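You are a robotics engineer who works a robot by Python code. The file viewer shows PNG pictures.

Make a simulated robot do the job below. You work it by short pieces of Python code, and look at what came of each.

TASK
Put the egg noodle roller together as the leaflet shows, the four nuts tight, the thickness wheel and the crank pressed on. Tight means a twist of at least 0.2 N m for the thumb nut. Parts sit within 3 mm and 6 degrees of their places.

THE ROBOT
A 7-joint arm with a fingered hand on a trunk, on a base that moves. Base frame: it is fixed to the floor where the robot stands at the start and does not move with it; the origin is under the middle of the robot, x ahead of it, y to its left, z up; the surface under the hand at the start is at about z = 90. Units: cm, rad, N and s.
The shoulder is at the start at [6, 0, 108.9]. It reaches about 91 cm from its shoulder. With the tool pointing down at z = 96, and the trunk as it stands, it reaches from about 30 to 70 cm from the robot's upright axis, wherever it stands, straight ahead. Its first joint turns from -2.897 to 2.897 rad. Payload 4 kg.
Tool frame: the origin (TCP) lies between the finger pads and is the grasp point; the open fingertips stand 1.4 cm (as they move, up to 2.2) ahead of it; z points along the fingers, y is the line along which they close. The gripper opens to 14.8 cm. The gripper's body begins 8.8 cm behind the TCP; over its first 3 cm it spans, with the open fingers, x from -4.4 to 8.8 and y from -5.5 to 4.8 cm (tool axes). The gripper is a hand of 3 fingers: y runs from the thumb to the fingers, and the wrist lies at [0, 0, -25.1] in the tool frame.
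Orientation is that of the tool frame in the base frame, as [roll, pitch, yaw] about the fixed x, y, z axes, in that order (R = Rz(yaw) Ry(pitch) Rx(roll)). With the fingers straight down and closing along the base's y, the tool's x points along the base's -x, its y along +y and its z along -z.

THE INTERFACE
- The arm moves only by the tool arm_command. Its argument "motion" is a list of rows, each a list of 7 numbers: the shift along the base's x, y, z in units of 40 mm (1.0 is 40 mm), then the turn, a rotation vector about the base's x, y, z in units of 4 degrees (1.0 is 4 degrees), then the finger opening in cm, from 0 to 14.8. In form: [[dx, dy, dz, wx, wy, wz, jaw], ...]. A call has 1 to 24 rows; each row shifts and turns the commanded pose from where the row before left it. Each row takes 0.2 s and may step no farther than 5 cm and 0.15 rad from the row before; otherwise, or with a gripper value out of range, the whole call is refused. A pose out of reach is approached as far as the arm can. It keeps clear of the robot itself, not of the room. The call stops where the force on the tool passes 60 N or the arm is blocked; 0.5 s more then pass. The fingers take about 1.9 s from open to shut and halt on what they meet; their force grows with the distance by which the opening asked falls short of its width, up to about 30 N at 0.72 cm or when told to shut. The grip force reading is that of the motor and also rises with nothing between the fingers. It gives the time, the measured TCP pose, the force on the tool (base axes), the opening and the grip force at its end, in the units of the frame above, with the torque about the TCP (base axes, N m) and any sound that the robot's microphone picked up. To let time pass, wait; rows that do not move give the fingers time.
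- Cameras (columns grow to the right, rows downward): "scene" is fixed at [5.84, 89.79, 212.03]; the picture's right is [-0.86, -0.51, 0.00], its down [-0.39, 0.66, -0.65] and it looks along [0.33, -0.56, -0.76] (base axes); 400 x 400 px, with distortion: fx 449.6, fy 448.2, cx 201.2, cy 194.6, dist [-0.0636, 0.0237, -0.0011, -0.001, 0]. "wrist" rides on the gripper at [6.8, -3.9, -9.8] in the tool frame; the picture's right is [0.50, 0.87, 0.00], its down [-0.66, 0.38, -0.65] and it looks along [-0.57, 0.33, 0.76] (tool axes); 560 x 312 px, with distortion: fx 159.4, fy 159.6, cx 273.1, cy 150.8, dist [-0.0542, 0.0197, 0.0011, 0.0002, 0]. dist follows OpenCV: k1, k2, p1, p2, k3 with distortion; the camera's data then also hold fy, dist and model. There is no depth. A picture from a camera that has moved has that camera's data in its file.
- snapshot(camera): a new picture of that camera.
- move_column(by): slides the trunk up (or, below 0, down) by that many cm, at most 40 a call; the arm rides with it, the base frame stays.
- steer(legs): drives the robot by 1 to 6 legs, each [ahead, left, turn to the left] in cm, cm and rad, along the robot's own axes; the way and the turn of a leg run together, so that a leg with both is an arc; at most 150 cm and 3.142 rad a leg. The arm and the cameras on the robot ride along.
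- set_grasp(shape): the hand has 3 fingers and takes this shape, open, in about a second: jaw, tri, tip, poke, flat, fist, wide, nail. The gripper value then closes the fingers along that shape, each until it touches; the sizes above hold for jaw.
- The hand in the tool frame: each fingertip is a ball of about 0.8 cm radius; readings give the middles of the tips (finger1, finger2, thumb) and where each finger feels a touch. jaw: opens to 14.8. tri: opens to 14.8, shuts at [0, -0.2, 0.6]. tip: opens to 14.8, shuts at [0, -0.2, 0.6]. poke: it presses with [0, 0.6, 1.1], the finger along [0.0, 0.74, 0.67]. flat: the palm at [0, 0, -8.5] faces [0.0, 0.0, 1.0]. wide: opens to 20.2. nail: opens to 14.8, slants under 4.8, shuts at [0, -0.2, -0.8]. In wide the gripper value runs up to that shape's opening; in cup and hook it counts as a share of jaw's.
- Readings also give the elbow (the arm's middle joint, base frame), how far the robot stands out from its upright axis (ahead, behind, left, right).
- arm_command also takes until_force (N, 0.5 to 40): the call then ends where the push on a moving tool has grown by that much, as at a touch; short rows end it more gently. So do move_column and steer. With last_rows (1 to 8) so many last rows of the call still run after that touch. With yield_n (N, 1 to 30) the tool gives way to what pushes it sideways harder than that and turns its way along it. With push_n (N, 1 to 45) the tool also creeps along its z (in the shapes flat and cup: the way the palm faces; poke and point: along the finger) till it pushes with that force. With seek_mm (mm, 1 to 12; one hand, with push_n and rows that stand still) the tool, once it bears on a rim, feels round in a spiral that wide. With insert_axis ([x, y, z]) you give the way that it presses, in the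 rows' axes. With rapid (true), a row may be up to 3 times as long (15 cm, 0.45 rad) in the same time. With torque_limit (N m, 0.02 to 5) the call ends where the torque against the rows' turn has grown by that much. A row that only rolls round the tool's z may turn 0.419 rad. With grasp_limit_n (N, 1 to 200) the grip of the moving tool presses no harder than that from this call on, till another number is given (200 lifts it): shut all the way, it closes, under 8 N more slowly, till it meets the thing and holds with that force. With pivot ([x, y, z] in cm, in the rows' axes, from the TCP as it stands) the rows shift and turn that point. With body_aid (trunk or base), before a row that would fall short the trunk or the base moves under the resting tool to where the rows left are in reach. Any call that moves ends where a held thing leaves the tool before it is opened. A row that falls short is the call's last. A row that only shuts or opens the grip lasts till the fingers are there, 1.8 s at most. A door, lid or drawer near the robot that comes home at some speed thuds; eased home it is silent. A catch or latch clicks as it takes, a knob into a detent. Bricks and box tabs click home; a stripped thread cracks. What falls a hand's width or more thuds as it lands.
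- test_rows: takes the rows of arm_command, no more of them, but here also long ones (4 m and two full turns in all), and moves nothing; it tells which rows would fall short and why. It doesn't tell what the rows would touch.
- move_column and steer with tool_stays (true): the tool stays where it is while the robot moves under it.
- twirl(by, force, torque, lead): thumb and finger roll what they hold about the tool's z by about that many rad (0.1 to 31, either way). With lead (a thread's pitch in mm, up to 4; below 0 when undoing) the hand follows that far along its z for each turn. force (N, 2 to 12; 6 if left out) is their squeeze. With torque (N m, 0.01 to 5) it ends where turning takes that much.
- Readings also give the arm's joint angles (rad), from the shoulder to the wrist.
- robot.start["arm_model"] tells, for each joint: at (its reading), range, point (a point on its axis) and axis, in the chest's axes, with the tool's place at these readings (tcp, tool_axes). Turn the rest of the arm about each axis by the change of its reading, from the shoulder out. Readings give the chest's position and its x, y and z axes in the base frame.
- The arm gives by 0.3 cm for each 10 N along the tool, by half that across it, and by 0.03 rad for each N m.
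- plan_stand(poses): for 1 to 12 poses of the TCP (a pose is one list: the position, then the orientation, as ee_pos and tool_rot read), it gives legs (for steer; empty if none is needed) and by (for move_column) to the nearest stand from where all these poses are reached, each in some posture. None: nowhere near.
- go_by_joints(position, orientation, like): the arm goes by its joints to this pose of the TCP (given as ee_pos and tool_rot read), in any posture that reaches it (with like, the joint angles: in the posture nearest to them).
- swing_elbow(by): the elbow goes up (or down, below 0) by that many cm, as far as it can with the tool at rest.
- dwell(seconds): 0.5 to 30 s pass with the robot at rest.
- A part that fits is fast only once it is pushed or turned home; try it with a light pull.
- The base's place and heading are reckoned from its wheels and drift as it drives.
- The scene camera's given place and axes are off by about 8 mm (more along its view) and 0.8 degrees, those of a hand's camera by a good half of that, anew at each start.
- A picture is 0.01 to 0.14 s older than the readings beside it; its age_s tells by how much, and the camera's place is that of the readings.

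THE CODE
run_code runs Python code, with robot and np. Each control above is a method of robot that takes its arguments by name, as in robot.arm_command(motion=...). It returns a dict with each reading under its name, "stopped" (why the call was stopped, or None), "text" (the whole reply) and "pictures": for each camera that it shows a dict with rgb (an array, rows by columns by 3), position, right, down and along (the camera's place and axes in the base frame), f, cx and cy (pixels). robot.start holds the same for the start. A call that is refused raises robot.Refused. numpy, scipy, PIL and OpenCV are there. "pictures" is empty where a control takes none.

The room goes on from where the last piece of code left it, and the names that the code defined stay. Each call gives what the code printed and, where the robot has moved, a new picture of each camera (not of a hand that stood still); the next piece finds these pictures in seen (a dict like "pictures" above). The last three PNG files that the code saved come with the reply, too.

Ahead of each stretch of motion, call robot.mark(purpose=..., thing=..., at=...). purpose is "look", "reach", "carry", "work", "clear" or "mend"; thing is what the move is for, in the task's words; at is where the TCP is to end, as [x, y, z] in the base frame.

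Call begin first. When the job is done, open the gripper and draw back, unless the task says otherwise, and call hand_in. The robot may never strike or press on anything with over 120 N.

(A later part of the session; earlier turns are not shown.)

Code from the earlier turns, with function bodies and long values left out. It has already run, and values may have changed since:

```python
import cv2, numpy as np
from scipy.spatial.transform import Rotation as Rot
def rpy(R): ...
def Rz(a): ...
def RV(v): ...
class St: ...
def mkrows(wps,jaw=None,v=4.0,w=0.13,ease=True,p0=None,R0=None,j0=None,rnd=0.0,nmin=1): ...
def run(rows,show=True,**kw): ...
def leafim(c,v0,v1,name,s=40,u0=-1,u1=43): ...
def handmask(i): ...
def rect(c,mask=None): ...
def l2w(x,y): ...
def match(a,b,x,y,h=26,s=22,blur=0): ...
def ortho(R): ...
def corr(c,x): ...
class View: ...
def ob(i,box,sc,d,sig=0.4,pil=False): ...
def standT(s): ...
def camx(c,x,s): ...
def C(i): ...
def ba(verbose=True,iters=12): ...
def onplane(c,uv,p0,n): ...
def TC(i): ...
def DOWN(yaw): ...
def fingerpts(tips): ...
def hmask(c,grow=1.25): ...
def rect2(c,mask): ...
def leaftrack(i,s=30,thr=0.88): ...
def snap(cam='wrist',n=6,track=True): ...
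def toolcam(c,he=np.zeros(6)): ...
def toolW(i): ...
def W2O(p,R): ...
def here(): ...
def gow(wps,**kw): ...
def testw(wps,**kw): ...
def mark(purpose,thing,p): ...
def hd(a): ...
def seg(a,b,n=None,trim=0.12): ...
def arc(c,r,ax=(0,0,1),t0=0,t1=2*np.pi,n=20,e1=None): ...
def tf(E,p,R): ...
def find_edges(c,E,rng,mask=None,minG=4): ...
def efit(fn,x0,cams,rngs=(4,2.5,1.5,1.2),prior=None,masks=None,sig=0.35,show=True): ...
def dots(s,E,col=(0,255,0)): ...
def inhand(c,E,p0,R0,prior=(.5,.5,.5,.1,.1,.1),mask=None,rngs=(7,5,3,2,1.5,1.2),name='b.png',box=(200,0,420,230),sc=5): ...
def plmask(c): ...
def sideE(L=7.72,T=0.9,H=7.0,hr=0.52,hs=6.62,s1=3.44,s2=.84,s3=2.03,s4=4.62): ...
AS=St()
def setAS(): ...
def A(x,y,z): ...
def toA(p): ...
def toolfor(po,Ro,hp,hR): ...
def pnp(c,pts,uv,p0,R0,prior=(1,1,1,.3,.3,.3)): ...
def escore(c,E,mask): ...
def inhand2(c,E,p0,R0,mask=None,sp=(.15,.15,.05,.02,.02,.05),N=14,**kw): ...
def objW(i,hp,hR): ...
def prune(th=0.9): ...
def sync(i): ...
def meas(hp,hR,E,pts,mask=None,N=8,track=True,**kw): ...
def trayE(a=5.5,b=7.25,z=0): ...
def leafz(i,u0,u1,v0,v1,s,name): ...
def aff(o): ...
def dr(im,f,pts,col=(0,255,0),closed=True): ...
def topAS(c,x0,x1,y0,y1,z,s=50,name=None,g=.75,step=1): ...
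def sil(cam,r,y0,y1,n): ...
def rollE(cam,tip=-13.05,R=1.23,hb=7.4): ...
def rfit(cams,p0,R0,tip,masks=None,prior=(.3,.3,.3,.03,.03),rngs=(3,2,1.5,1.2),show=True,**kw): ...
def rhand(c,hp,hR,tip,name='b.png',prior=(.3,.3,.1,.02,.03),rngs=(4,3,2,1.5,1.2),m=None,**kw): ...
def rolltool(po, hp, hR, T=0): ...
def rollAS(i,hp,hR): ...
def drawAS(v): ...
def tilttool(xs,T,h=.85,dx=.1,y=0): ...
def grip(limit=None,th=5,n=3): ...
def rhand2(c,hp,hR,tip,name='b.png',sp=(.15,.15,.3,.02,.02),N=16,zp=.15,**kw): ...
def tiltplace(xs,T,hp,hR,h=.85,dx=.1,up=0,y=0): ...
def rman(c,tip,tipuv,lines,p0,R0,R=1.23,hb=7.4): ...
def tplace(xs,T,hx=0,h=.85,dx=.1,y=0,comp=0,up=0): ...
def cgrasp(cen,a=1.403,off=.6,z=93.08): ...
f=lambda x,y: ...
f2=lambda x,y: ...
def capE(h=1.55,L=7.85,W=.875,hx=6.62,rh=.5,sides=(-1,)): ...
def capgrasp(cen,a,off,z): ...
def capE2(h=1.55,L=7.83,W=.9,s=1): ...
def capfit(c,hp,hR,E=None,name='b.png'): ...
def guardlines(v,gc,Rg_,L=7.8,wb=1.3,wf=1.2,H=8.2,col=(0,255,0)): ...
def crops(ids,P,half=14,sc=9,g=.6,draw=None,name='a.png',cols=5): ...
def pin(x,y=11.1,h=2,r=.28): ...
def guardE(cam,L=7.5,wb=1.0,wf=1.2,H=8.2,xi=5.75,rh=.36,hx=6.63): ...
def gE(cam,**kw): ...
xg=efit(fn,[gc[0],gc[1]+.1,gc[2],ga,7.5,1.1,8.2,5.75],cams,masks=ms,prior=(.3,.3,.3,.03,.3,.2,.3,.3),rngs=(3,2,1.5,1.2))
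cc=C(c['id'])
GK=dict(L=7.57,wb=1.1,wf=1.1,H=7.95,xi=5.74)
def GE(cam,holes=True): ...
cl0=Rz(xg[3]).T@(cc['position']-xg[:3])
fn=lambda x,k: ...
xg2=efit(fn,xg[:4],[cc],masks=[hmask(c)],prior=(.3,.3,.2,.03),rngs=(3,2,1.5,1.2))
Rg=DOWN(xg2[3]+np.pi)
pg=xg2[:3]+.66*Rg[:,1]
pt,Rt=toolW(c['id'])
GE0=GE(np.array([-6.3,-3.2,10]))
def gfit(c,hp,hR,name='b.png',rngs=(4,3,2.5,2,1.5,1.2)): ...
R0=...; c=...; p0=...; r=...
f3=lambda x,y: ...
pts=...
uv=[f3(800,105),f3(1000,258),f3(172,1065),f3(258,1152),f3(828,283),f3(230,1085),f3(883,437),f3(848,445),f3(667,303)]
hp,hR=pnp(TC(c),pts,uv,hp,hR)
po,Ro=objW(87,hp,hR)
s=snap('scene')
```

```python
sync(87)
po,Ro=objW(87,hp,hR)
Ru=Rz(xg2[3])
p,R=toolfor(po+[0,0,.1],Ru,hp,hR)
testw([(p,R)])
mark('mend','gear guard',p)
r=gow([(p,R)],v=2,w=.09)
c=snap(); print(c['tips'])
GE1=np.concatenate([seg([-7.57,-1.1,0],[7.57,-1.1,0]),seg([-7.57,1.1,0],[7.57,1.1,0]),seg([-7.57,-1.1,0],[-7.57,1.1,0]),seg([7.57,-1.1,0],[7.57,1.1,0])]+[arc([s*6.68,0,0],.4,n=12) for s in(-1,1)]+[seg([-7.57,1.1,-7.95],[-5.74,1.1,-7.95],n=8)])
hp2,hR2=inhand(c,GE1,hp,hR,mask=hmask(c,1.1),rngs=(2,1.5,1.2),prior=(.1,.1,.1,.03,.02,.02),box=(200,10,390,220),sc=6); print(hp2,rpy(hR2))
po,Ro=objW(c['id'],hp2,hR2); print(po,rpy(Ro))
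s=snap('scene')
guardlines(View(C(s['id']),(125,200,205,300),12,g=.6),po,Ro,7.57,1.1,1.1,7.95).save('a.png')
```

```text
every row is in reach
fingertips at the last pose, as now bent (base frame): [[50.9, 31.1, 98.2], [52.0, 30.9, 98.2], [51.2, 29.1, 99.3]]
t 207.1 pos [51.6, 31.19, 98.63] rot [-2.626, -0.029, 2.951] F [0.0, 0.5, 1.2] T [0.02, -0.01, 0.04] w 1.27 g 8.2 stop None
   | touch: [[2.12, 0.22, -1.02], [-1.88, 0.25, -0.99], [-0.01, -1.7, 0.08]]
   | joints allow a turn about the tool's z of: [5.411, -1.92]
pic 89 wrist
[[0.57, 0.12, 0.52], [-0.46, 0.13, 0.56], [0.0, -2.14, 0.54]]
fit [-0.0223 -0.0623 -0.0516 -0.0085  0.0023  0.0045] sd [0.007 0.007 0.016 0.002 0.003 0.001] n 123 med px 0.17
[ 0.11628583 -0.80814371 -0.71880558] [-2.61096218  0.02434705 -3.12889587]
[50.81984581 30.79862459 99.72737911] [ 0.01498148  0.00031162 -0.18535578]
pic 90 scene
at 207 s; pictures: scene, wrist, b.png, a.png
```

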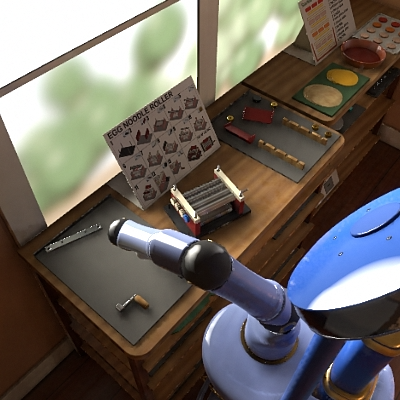

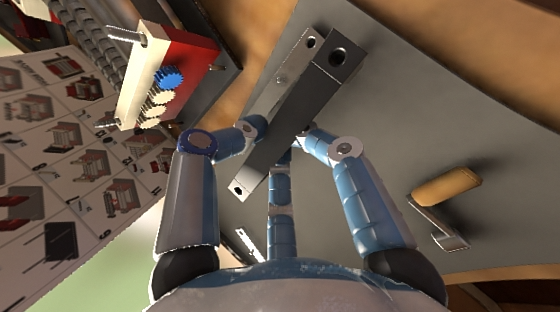

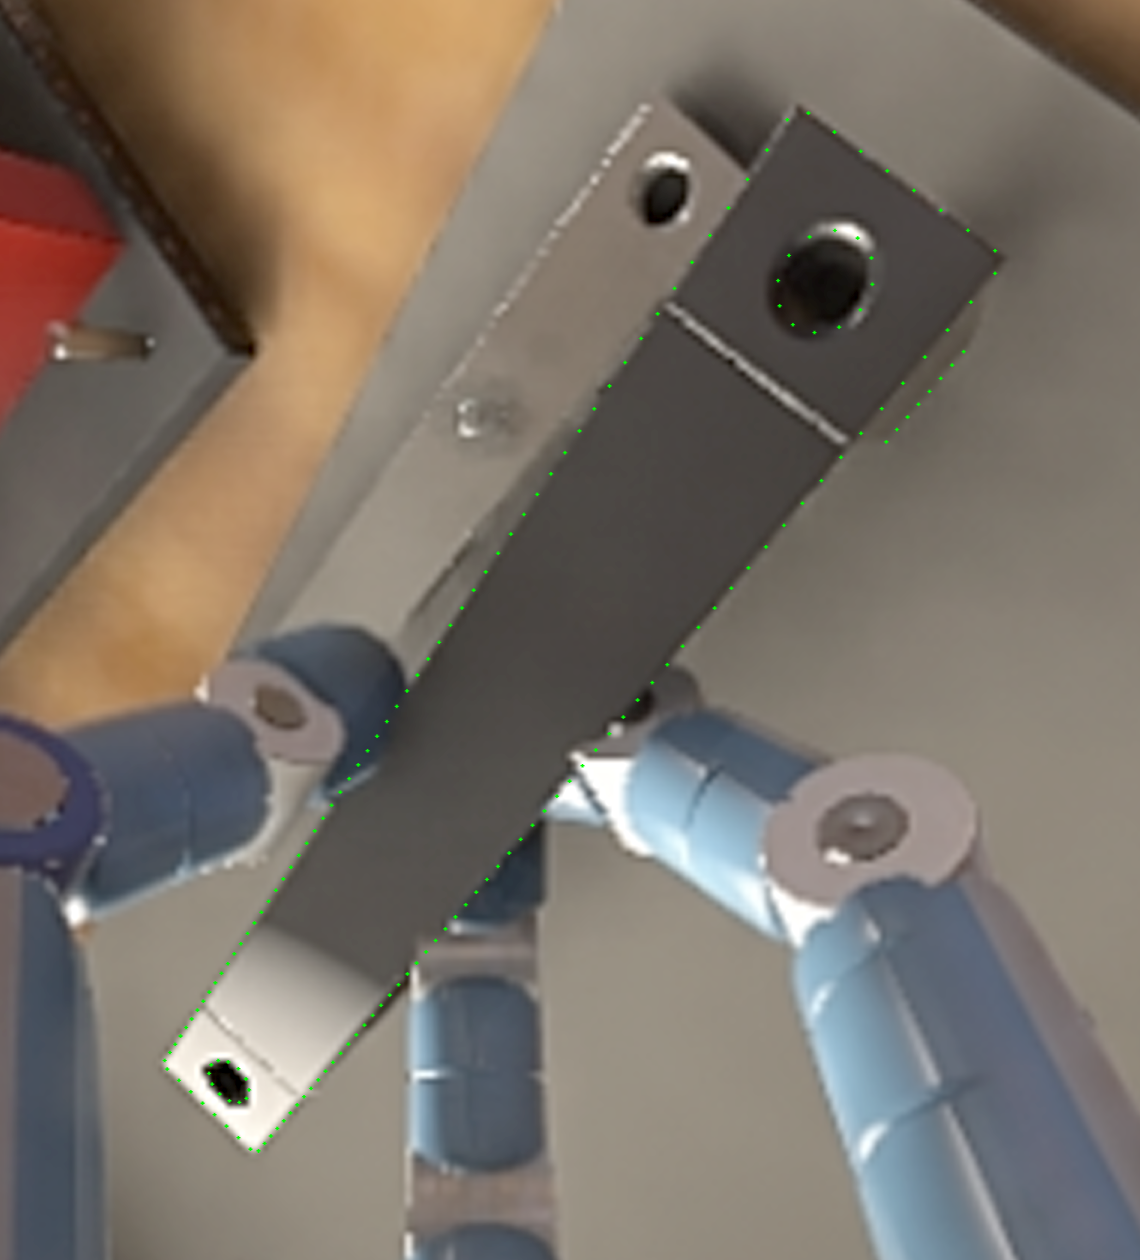

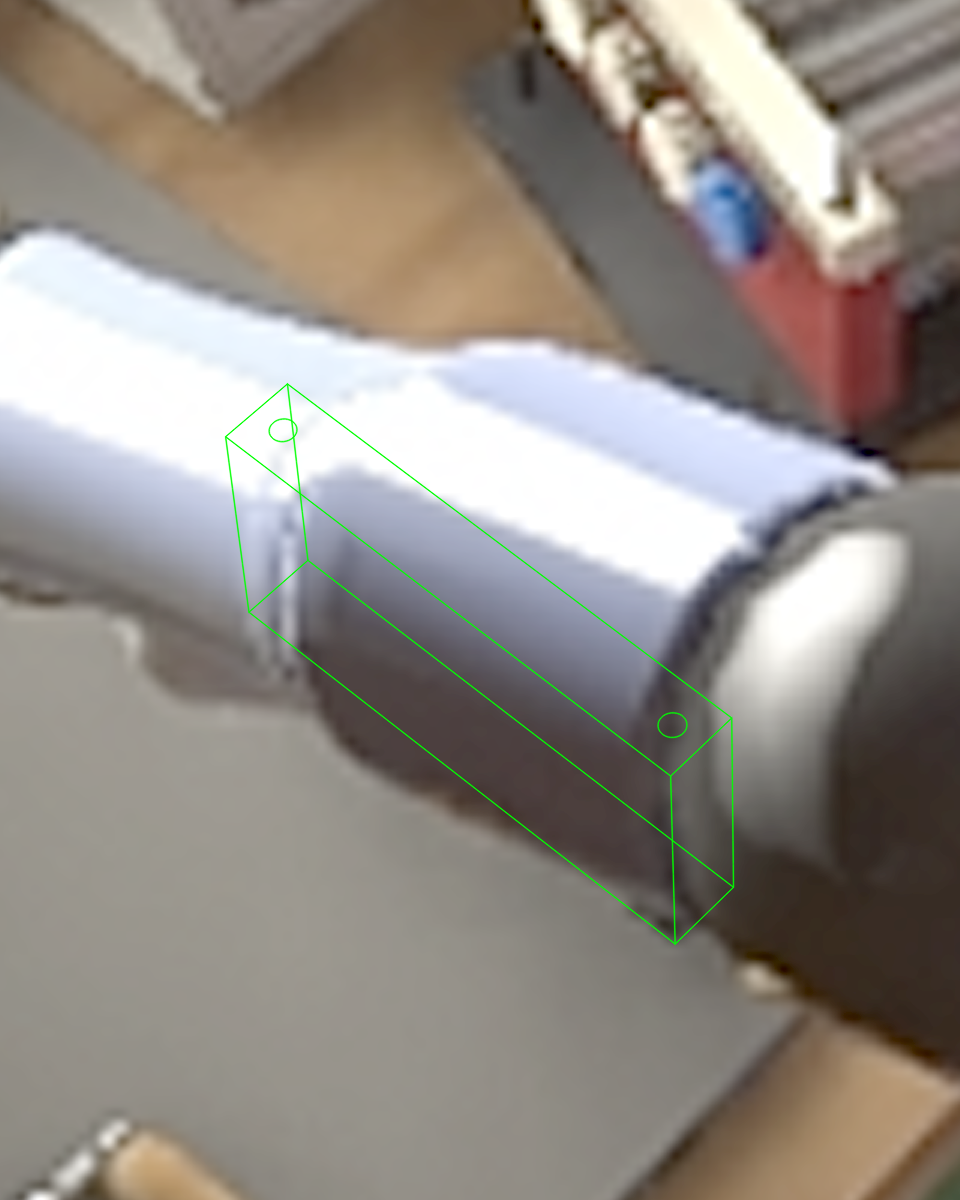

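```python
hp,hR=hp2,hR2
p0,R0=here()
r=gow([(p0-[0,0,1.0],R0)],v=.3,until_force=2.0,ease=False)
r=run([[0]*6+[j] for j in(2.2,3.0,4.0,5.0)]+[[0]*6+[5.0]])
c=snap(); print(c['tips']); cc=C(c['id'])
fn=lambda x,k:tf(GE1,x[:3],Rz(x[3]))
xg3=efit(fn,[po[0],po[1],98.95,rpy(Ro)[2]],[cc],masks=[hmask(c)],prior=(.3,.3,.2,.03),rngs=(4,3,2,1.5,1.2))
View(cc,(160,0,420,240),5,g=.5).dots(fn(xg3,0)).save('a.png')
def tipsfor(w):
    r_=w/2+.82; return [[.866*r_,.5*r_,.6],[-.866*r_,.5*r_,.6],[0,-r_,.6]]
def fpts(w):
    return np.concatenate([np.linspace(a,b,8) for f in fingerpts(tipsfor(w)) for a,b in zip(f[:-1],f[1:])])
def boxd(P,lo,hi): return np.linalg.norm(np.maximum(np.maximum(np.array(lo)-P,P-np.array(hi)),0),axis=1)
def gclear(p,R,w,gp,gR):
    P=(fpts(w)@R.T+p-gp)@gR
    return round(float(min(boxd(P,(-7.57,-1.1,-.4),(7.57,1.1,0)).min(),boxd(P,(-7.57,-1.1,-7.95),(7.57,-.75,0)).min())-.85),2)
sync(c['id']); p0,R0=here()
Rg=DOWN(xg3[3]+np.pi); pg=xg3[:3]+.7*Rg[:,1]; pg[2]=xg3[2]+.2
for t in np.linspace(0,1,6):
    print(t,gclear(p0+t*(pg-p0),RV(t*Rot.from_matrix(Rg@R0.T).as_rotvec())@R0,5.0,xg3[:3],Rz(xg3[3])))
```

```text
t 208.7 pos [51.55, 31.09, 97.76] rot [-2.627, -0.029, 2.95] F [-0.3, 0.6, 1.3] T [0.03, -0.01, -0.03] w 1.27 g 8.0 stop stopped in row 4: the force on the tool changed by as much as was asked; the commanded pose now lies on the row's line, as far along as the tool got
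   | touch: [[2.07, 0.22, -1.07], [-1.84, 0.16, -1.09], [-0.02, -1.64, 0.06]]
   | joints allow a turn about the tool's z of: [5.411, -1.92]
   | stopped in row 4: the force on the tool changed by as much as was asked; the commanded pose now lies on the row's line, as far along as the tool got
t 210.8 pos [51.56, 31.07, 97.73] rot [-2.627, -0.03, 2.95] F [0.7, 0.3, 0.4] T [-0.03, 0.0, 0.0] w 5.03 g 0.1 stop None
   | mean force: [0.03, -0.07, 0.22]
   | joints allow a turn about the tool's z of: [5.411, -1.92]
pic 91 wrist
[[2.83, 1.69, 0.64], [-2.86, 1.64, 0.58], [0.0, -3.3, 0.53]]
fit [50.7704 30.9341 98.8099 -0.1694] sd [0.005 0.004 0.011 0.001] n 139 med px 0.24
0.0 0.56
0.2 0.4
0.4 0.31
0.6000000000000001 0.27
0.8 0.3
1.0 0.41
at 211 s; pictures: scene, wrist, a.png
```

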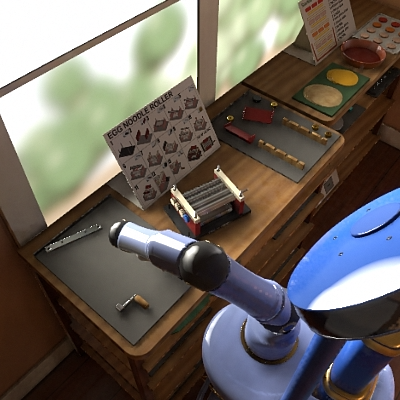

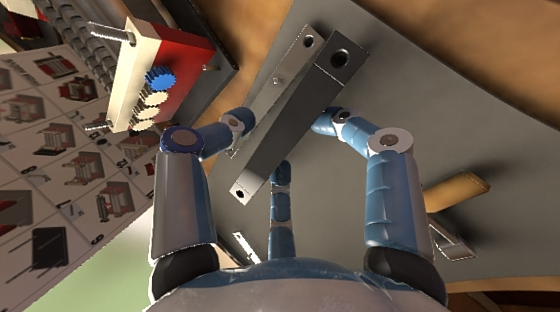

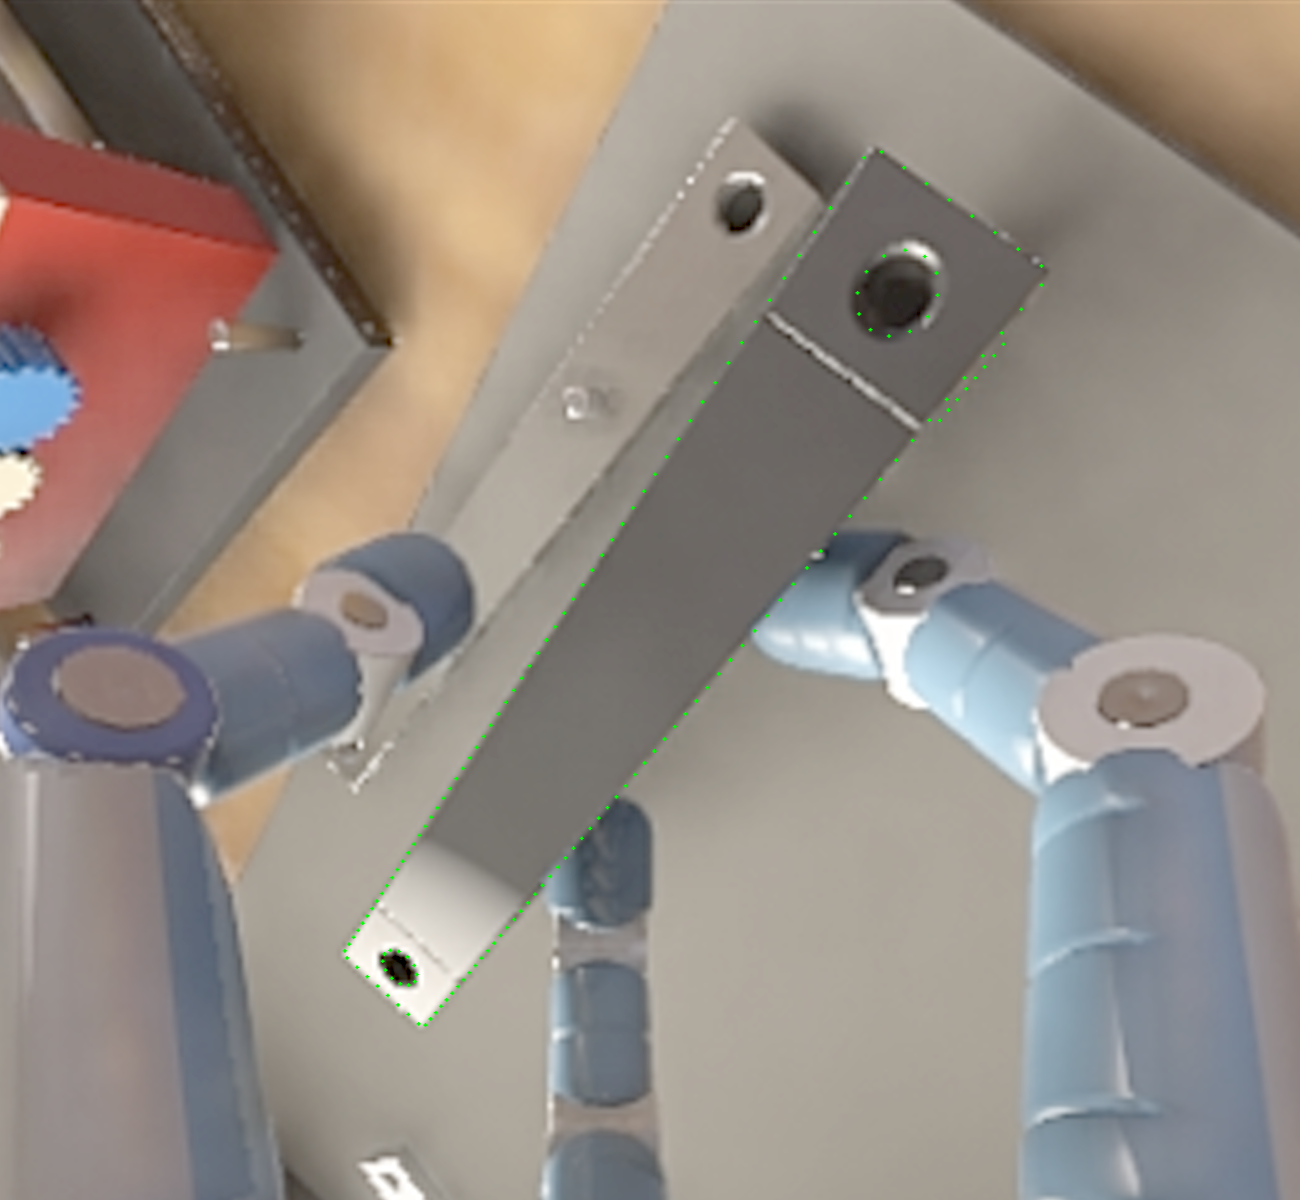

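```python
pg=xg3[:3]+.72*Rg[:,1]; pg[2]=xg3[2]+.32
mark('mend','gear guard',pg)
pm=(p0+pg)/2+.12*Rg[:,1]
r=gow([(pm,RV(.5*Rot.from_matrix(Rg@R0.T).as_rotvec())@R0,5.4),(pg,Rg,5.2)],v=1.5,w=.09)
c=snap(); print(c['tips'])
pt,Rt=toolW(c['id']); hp=Rt.T@(xg3[:3]-pt); hR=Rt.T@Rz(xg3[3]); print(hp)
hp,hR=gfit(c,hp,hR)
```

```text
t 212.8 pos [51.56, 31.82, 99.24] rot [3.141, 0.003, 2.966] F [0.2, 0.3, 0.0] T [-0.01, 0.03, 0.01] w 5.28 g 0.0 stop None
   | joints allow a turn about the tool's z of: [5.585, -1.396]
pic 92 wrist
[[3.06, 1.68, 0.6], [-3.01, 1.79, 0.55], [0.03, -3.37, 0.62]]
[ 0.18247149 -0.94500946  0.2897257 ]
fit [-0.1292  0.1951  0.082   0.0041 -0.0042  0.0027] sd [0.005 0.005 0.013 0.001 0.001 0.001] n 251 med px 0.17
inhand [ 0.053 -0.75   0.372] [ 3.139  0.001 -3.141]
[array([-5.29, 24.7 , -0.86]), array([-17.96,  20.48,  -0.91]), array([-11.66,  22.61,   7.06])]
at 213 s; pictures: scene, wrist, b.png
```

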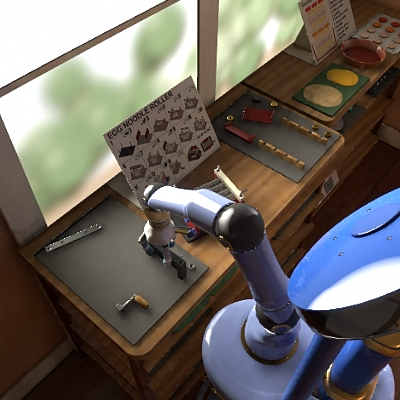

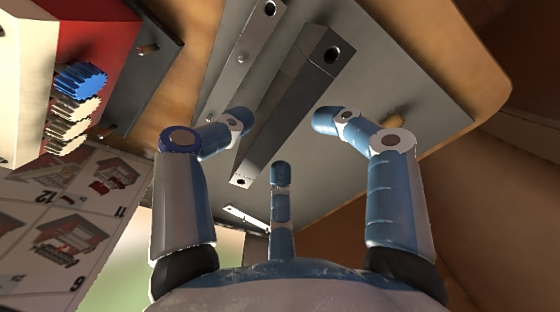

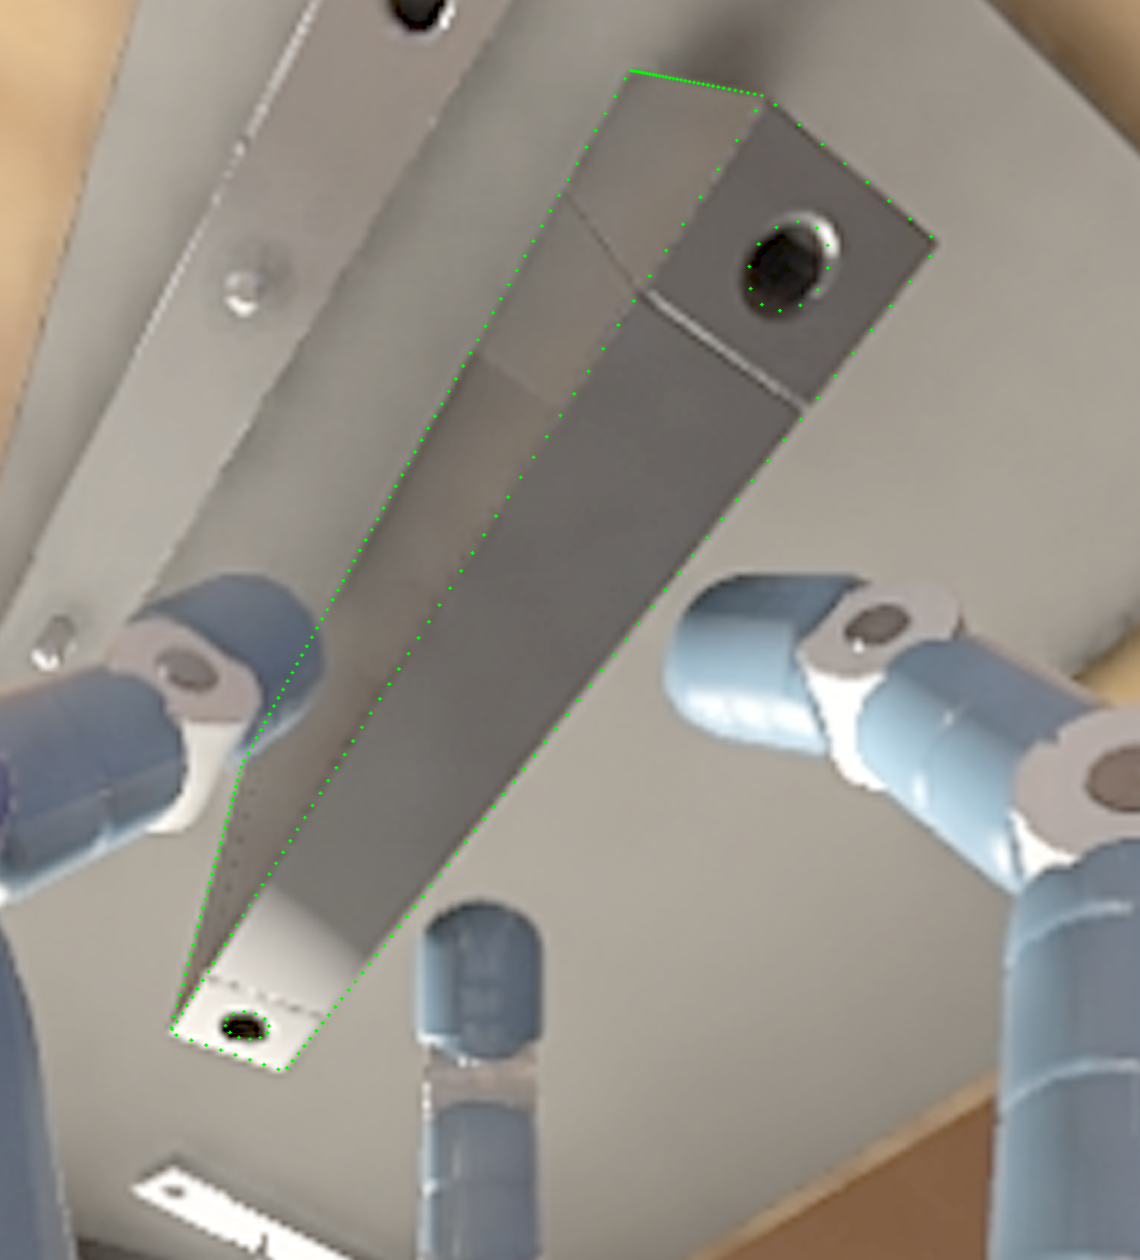

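```python
p0,R0=here()
rows=mkrows([W2O(p0+R0@np.array([0,-.08,.1]),R0)+(4.2,)],v=.2,ease=False)
r=run(rows+[[0]*6+[3.6],[0]*6+[0],[0]*6+[0]],grasp_limit_n=6); print(r['fingertips'])
c=snap(); hp,hR=gfit(c,hp,hR)
```

```text
t 214.3 pos [51.57, 31.7, 99.05] rot [-3.141, 0.001, 2.966] F [-0.4, -0.3, 0.1] T [0.05, -0.04, -0.01] w 3.42 g 6.4 stop None
   | mean force: [0.09, -0.06, -0.3]
   | touch: [[1.75, 0.46, 0.38], [-1.77, 0.54, 0.43], [-0.01, -1.67, 0.42]]
   | joints allow a turn about the tool's z of: [5.585, -1.396]
[[1.73, 1.19, 0.39], [-1.74, 1.19, 0.4], [0.05, -2.23, 0.54]]
pic 93 wrist
fit [ 0.0151  0.2614 -0.1886  0.0125  0.0006  0.0008] sd [0.005 0.006 0.014 0.001 0.001 0.001] n 204 med px 0.19
inhand [ 0.068 -0.489  0.183] [ 3.126  0.001 -3.14 ]
[array([-5.25, 24.7 , -0.71]), array([-17.93,  20.47,  -0.77]), array([-11.66,  22.71,   7.21])]
at 214 s; pictures: scene, wrist, b.png
```

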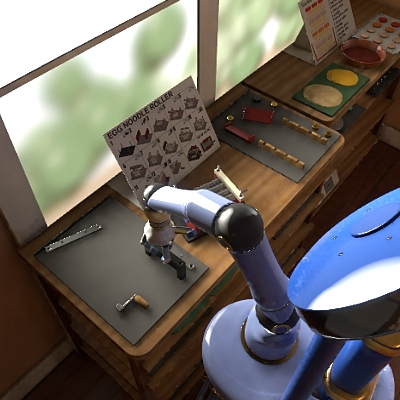

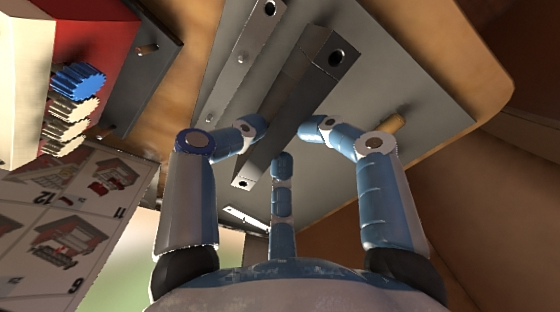

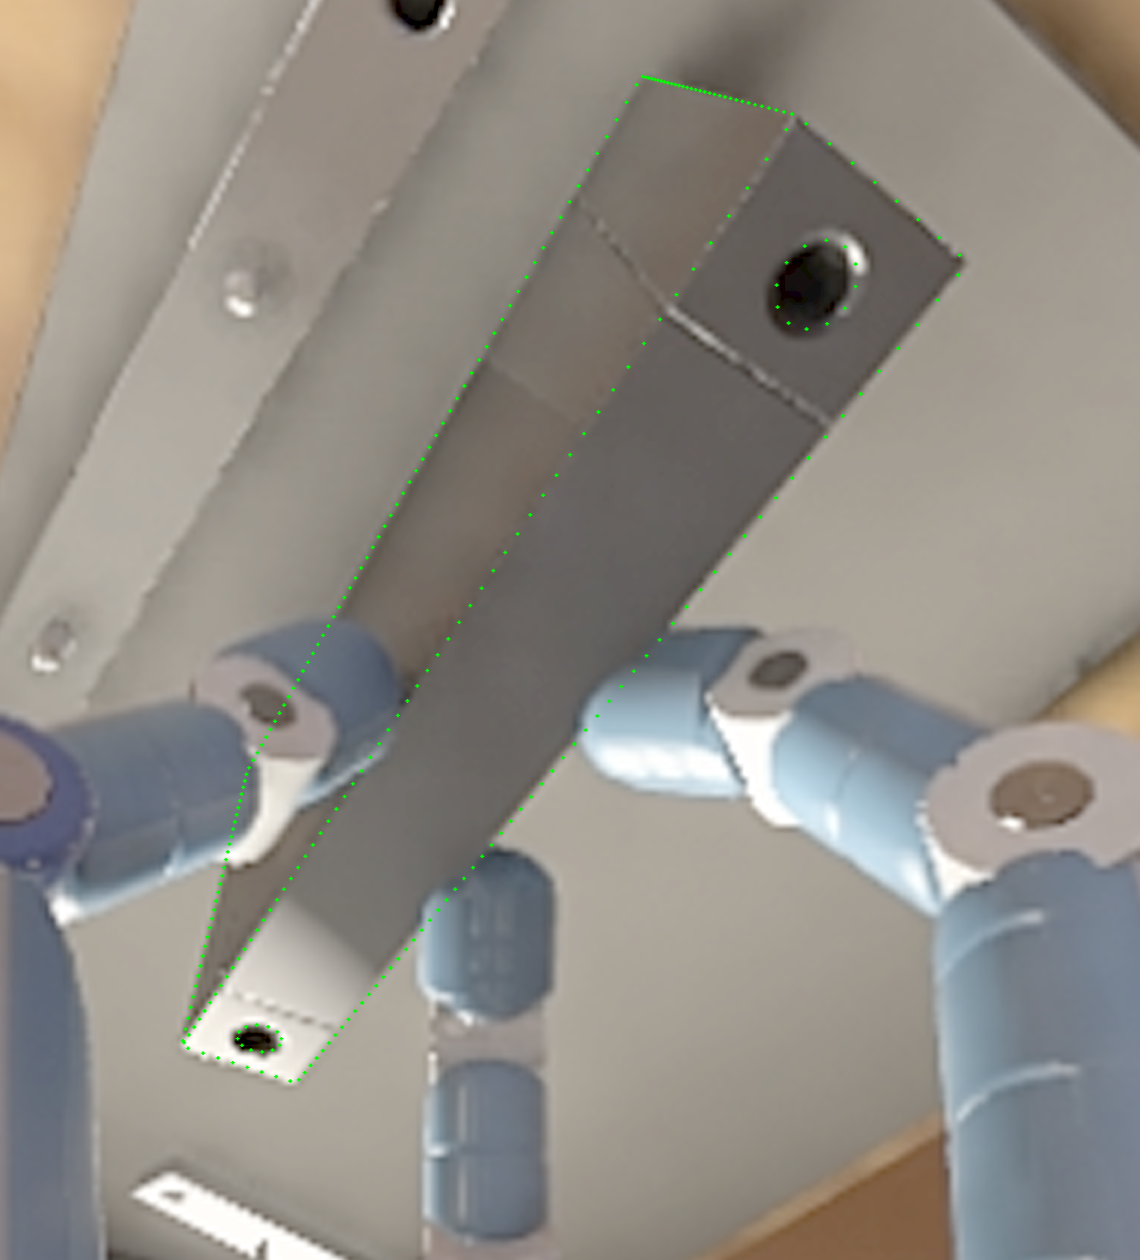

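```python
mark('carry','gear guard',A(0,10.5,9.3))
p0,R0=here(); r=gow([(p0+[0,0,1.5],R0,0)],v=.7,hold=1)
c=snap(); print(c['tips']); hp,hR=gfit(c,hp,hR)
```

```text
t 215.7 pos [51.53, 31.78, 100.72] rot [3.141, 0.001, 2.966] F [0.2, 0.2, -2.0] T [0.02, -0.03, -0.03] w 3.22 g 6.1 stop None
   | touch: [[1.75, 0.47, 0.52], [-1.78, 0.48, 0.48], [0.01, -1.75, 0.47]]
   | joints allow a turn about the tool's z of: [5.585, -1.396]
pic 94 wrist
[[1.81, 1.11, 0.55], [-1.79, 1.08, 0.45], [-0.07, -2.31, 0.53]]
fit [-0.0037 -0.0804  0.0556 -0.0022 -0.0016 -0.0021] sd [0.005 0.006 0.013 0.001 0.001 0.001] n 209 med px 0.18
inhand [ 0.065 -0.569  0.239] [3.128 0.002 3.141]
[array([-5.38, 24.61,  0.71]), array([-18.04,  20.36,   0.64]), array([-11.78,  22.58,   8.63])]
at 216 s; pictures: scene, wrist, b.png
```

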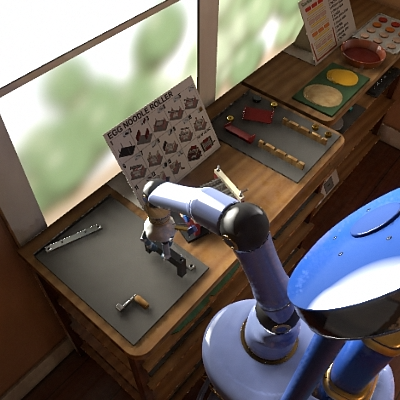

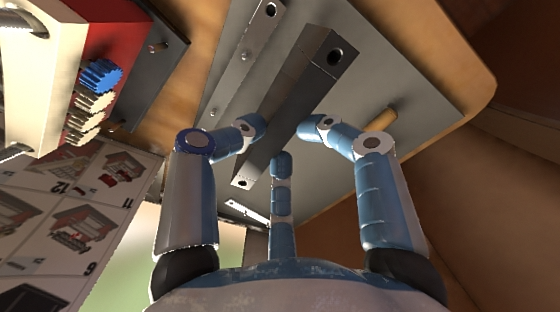

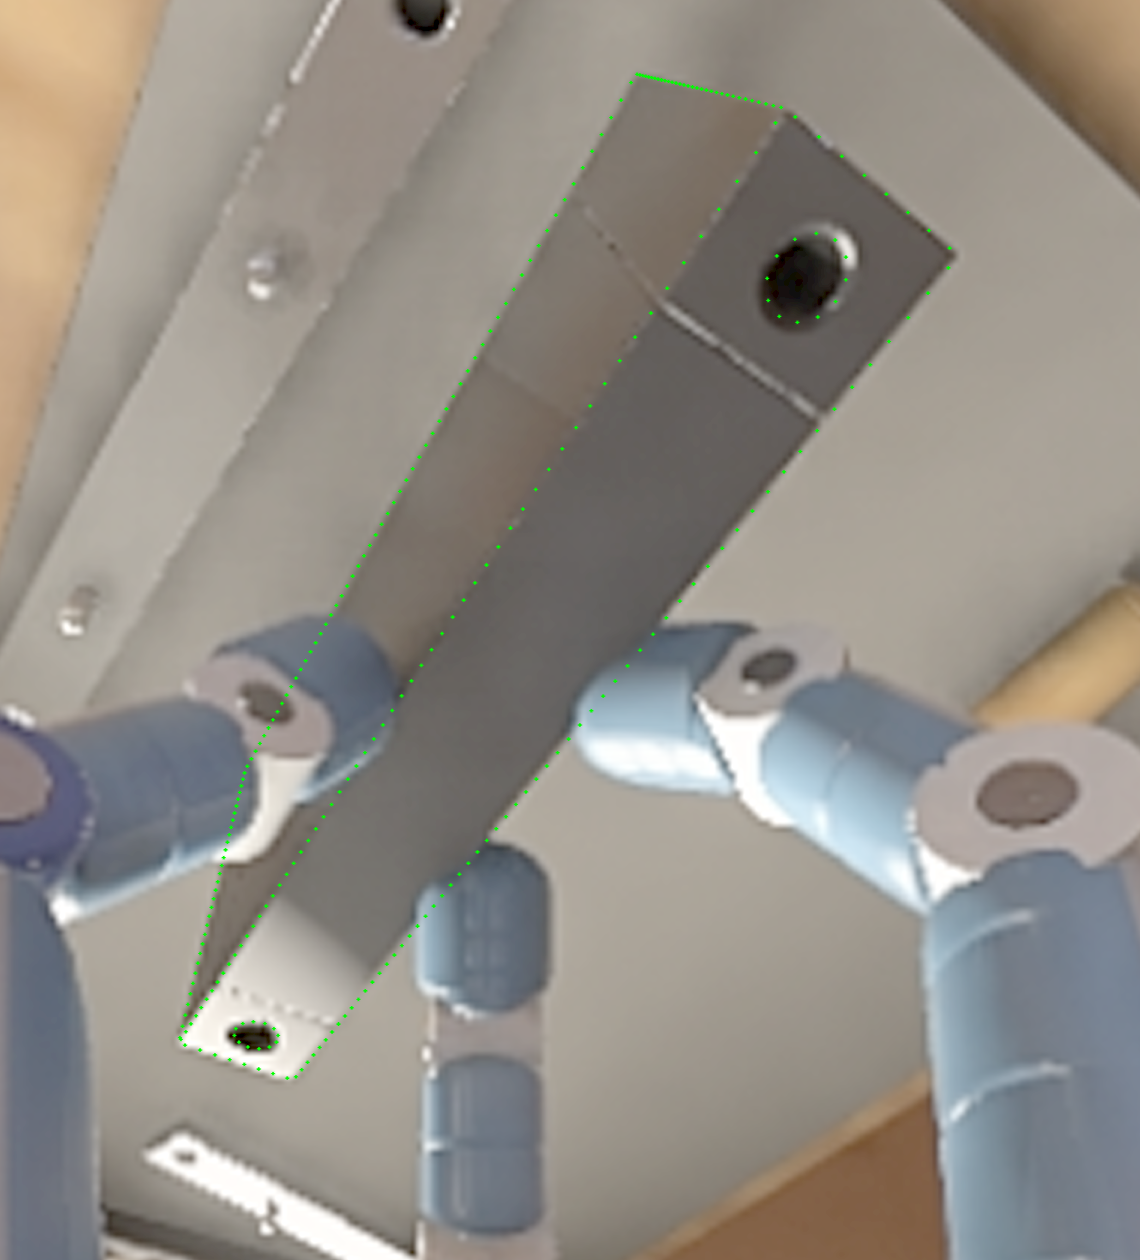

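```python
sync(94)
p0,R0=here()
Rgd=Rz(AS.a+np.pi)
p,R=toolfor(A(0,13.2,7.95+3.0),Rgd,hp,hR)
pm=A(-2.5,19.5,7.95+3.2)
print(p,rpy(R),pm)
wps=[(p0+[.2,-.2,2.3],DOWN(2.85)),(p0+(pm-p0)*np.array([.45,.45,0])+[0,0,2.4],DOWN(1.35)),(pm,DOWN(-.2)),(p,R)]
rows=mkrows([W2O(*w) for w in wps],v=2.5,w=.145,rnd=1.0); print(len(rows))
print(robot.test_rows(motion=rows[:24])['text'])
testw(wps)
```

```text
[ 56.41628472  16.822867   102.86103784] [ 3.12826338 -0.00236856 -0.49457853] [ 57.5269922   24.02212329 102.81489448]
27
every row is in reach
fingertips at the last pose, as now bent (base frame): [[59.1, 19.9, 102.5], [55.7, 20.9, 102.5], [58.4, 23.6, 102.5]]
every row is in reach
fingertips at the last pose, as now bent (base frame): [[58.0, 14.9, 102.5], [54.8, 16.7, 102.5], [58.1, 18.8, 102.5]]
at 216 s; pictures: scene, wrist
```

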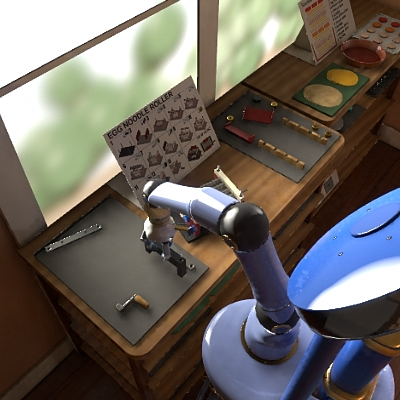

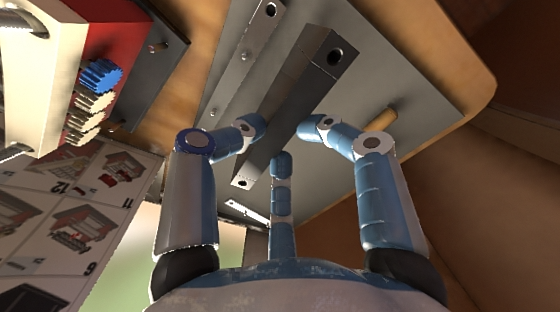

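```python
wps=[(p0+[.2,-.2,2.3],DOWN(2.8)),(p0+(pm-p0)*np.array([.45,.45,0])+[0,0,2.4],DOWN(1.35)),(pm,DOWN(-.15))]
rows=mkrows([W2O(*w) for w in wps],v=2.5,w=.142,rnd=1.0); print(len(rows),max(np.linalg.norm(r_[3:6]) for r_ in rows)*np.radians(4))
r=run(rows)
c=snap(); print(c['tips']); leaftrack(c['id']); ba(False,iters=6); prune(); setAS(); hp,hR=gfit(c,hp,hR)
v=drawAS(View(C(c['id']),None,2.5))
for s_ in(-1,1): pin(s_*6.7,11.04,2.22)(v)
v.save('a.png')
```

```text
24 0.13931603297103187
t 221.0 pos [58.03, 24.14, 102.88] rot [-3.139, -0.003, -0.157] F [-0.3, 1.0, -0.5] T [-0.04, 0.03, -0.01] w 3.16 g 5.5 stop None
   | touch: [[1.91, 0.48, 0.45], [-1.82, 0.41, 0.45], [0.01, -1.8, 0.58]]
   | joints allow a turn about the tool's z of: [2.443, -4.363]
pic 95 wrist
[[1.84, 1.07, 0.53], [-1.97, 1.01, 0.42], [0.02, -2.23, 0.62]]
leaf 95 13 [0.66 0.47]
he [-0.5322  0.1144 -0.1661 -0.0045 -0.0062 -0.0067] sd [0.0172 0.0324 0.0328 0.0004 0.0005 0.0005]
sc [ 0.138   0.3713  0.0471 -0.001   0.0148 -0.    ] chi 340.1 1778 prior 128.8 tips [ 2.1  1.1 -2.5  0.3 -1.6 -1.4 -0.8 -0.4 -1.4  1.3 -1.1 -1.7]
{1: array([-0.3259, -0.0544,  0.0016]), 2: array([-0.3295, -0.1155,  0.0041]), 3: array([-0.4135, -0.0727,  0.0042])}
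pruned 0
AS [50.472  5.674 91.667] -0.4938 hx 6.627 hy 8.517 top 102.21
fit [-0.0061 -0.0388  0.1117 -0.018  -0.0043  0.0135] sd [0.006 0.006 0.013 0.001 0.001 0.001] n 208 med px 0.16
inhand [ 0.059 -0.608  0.35 ] [-3.137  0.007 -3.129]
[array([-9.05, 17.98,  2.95]), array([ 3.59, 22.32,  2.92]), array([-2.72, 20.17, 10.89])]
at 221 s; pictures: scene, wrist, b.png, a.png
```

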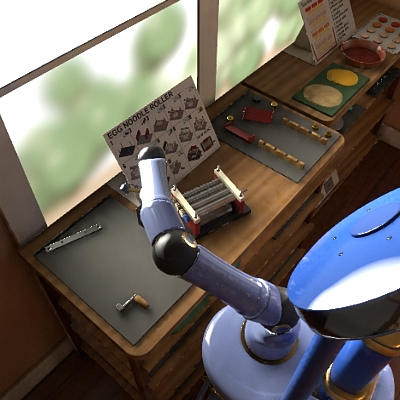

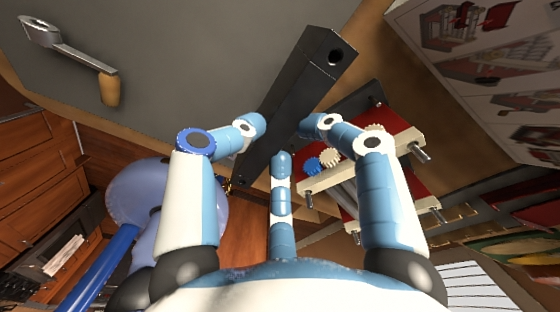

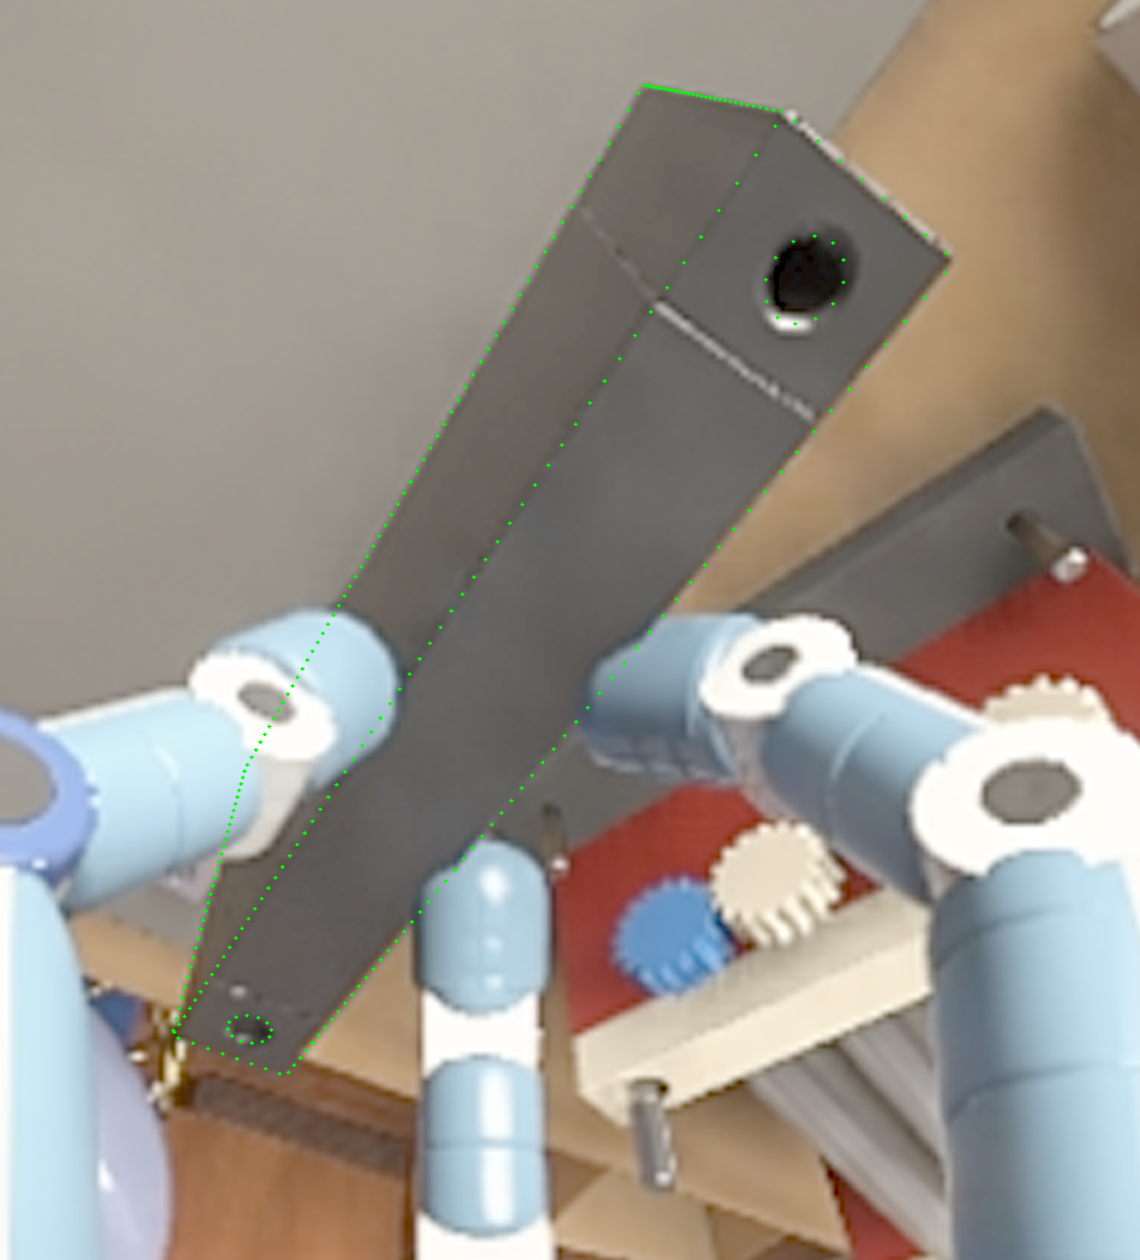

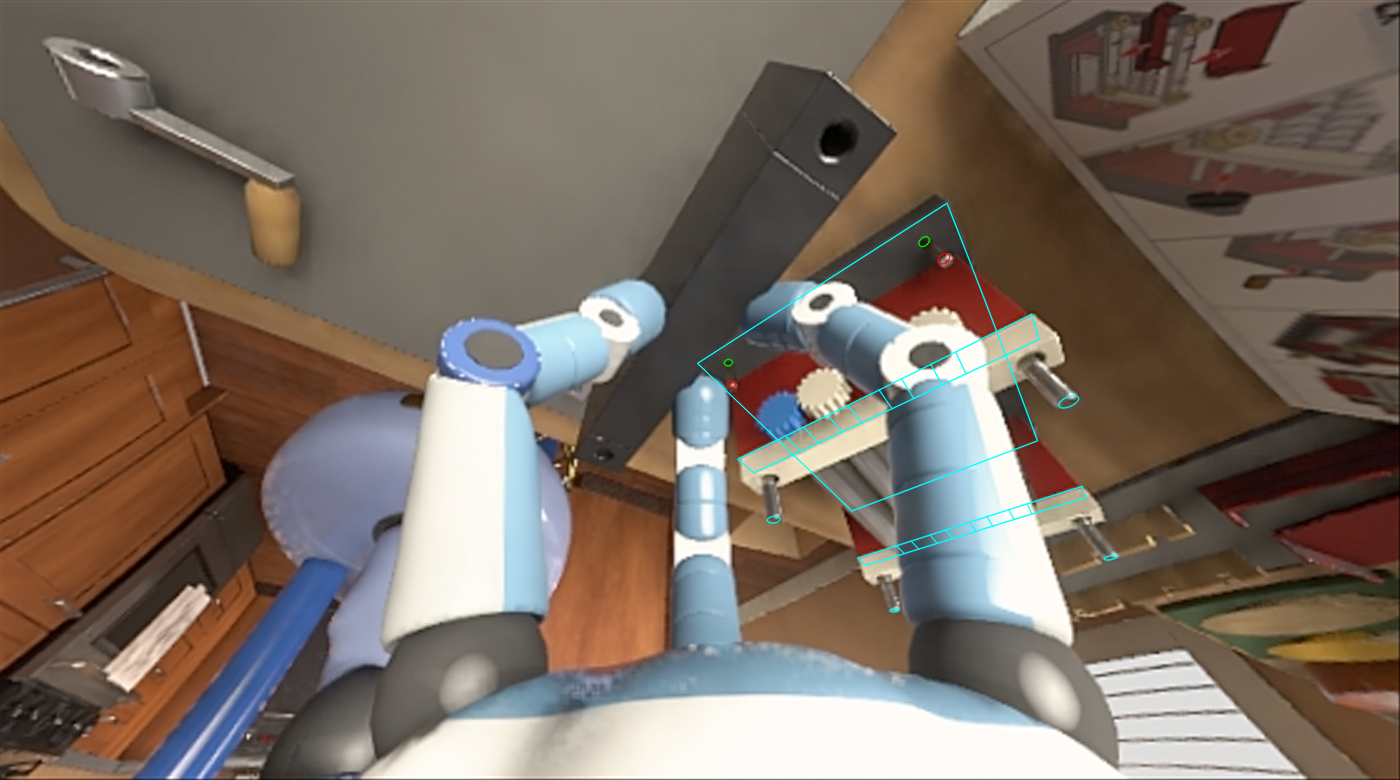

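```python
sync(95)
p,R=toolfor(A(0,12.45,7.95+2.85),Rgd,hp,hR)
r=gow([(p+2*AS.R[:,1],R),(p,R)],v=2.4,w=.14,rnd=1)
c=snap(); print(c['tips']); leaftrack(c['id']); ba(False,iters=6); prune(); setAS(); hp,hR=gfit(c,hp,hR)
v=drawAS(View(C(c['id']),(200,0,500,260),4.6,g=.5))
for s_ in(-1,1): pin(s_*6.7,11.04,2.22)(v)
v.save('a.png')
```

```text
t 222.6 pos [56.61, 16.05, 102.97] rot [-3.142, -0.004, -0.48] F [-0.7, -0.3, -1.0] T [0.0, 0.01, -0.01] w 3.16 g 5.7 stop None
   | touch: [[1.9, 0.49, 0.44], [-1.94, 0.36, 0.56], [-0.02, -1.87, 0.59]]
   | joints allow a turn about the tool's z of: [2.269, -4.538]
pic 96 wrist
[[1.84, 1.07, 0.53], [-1.97, 1.01, 0.42], [0.02, -2.23, 0.62]]
leaf 96 0 None
he [-0.5322  0.1144 -0.1661 -0.0045 -0.0062 -0.0067] sd [0.0172 0.0324 0.0328 0.0004 0.0005 0.0005]
sc [ 0.138   0.3713  0.0471 -0.001   0.0148 -0.    ] chi 340.1 1778 prior 128.8 tips [ 2.1  1.1 -2.5  0.3 -1.6 -1.4 -0.8 -0.4 -1.4  1.3 -1.1 -1.7]
{1: array([-0.3259, -0.0544,  0.0016]), 2: array([-0.3295, -0.1155,  0.0041]), 3: array([-0.4135, -0.0727,  0.0042])}
pruned 0
AS [50.472  5.674 91.667] -0.4938 hx 6.627 hy 8.517 top 102.21
fit [-0.0121 -0.0008 -0.0048 -0.0017 -0.0001 -0.    ] sd [0.005 0.006 0.014 0.001 0.001 0.001] n 201 med px 0.17
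inhand [ 0.046 -0.608  0.346] [-3.135  0.007 -3.129]
[array([-6.7 , 12.26,  2.99]), array([ 6.66, 12.32,  2.98]), array([-0.01, 12.34, 10.93])]
at 223 s; pictures: scene, wrist, b.png, a.png
```

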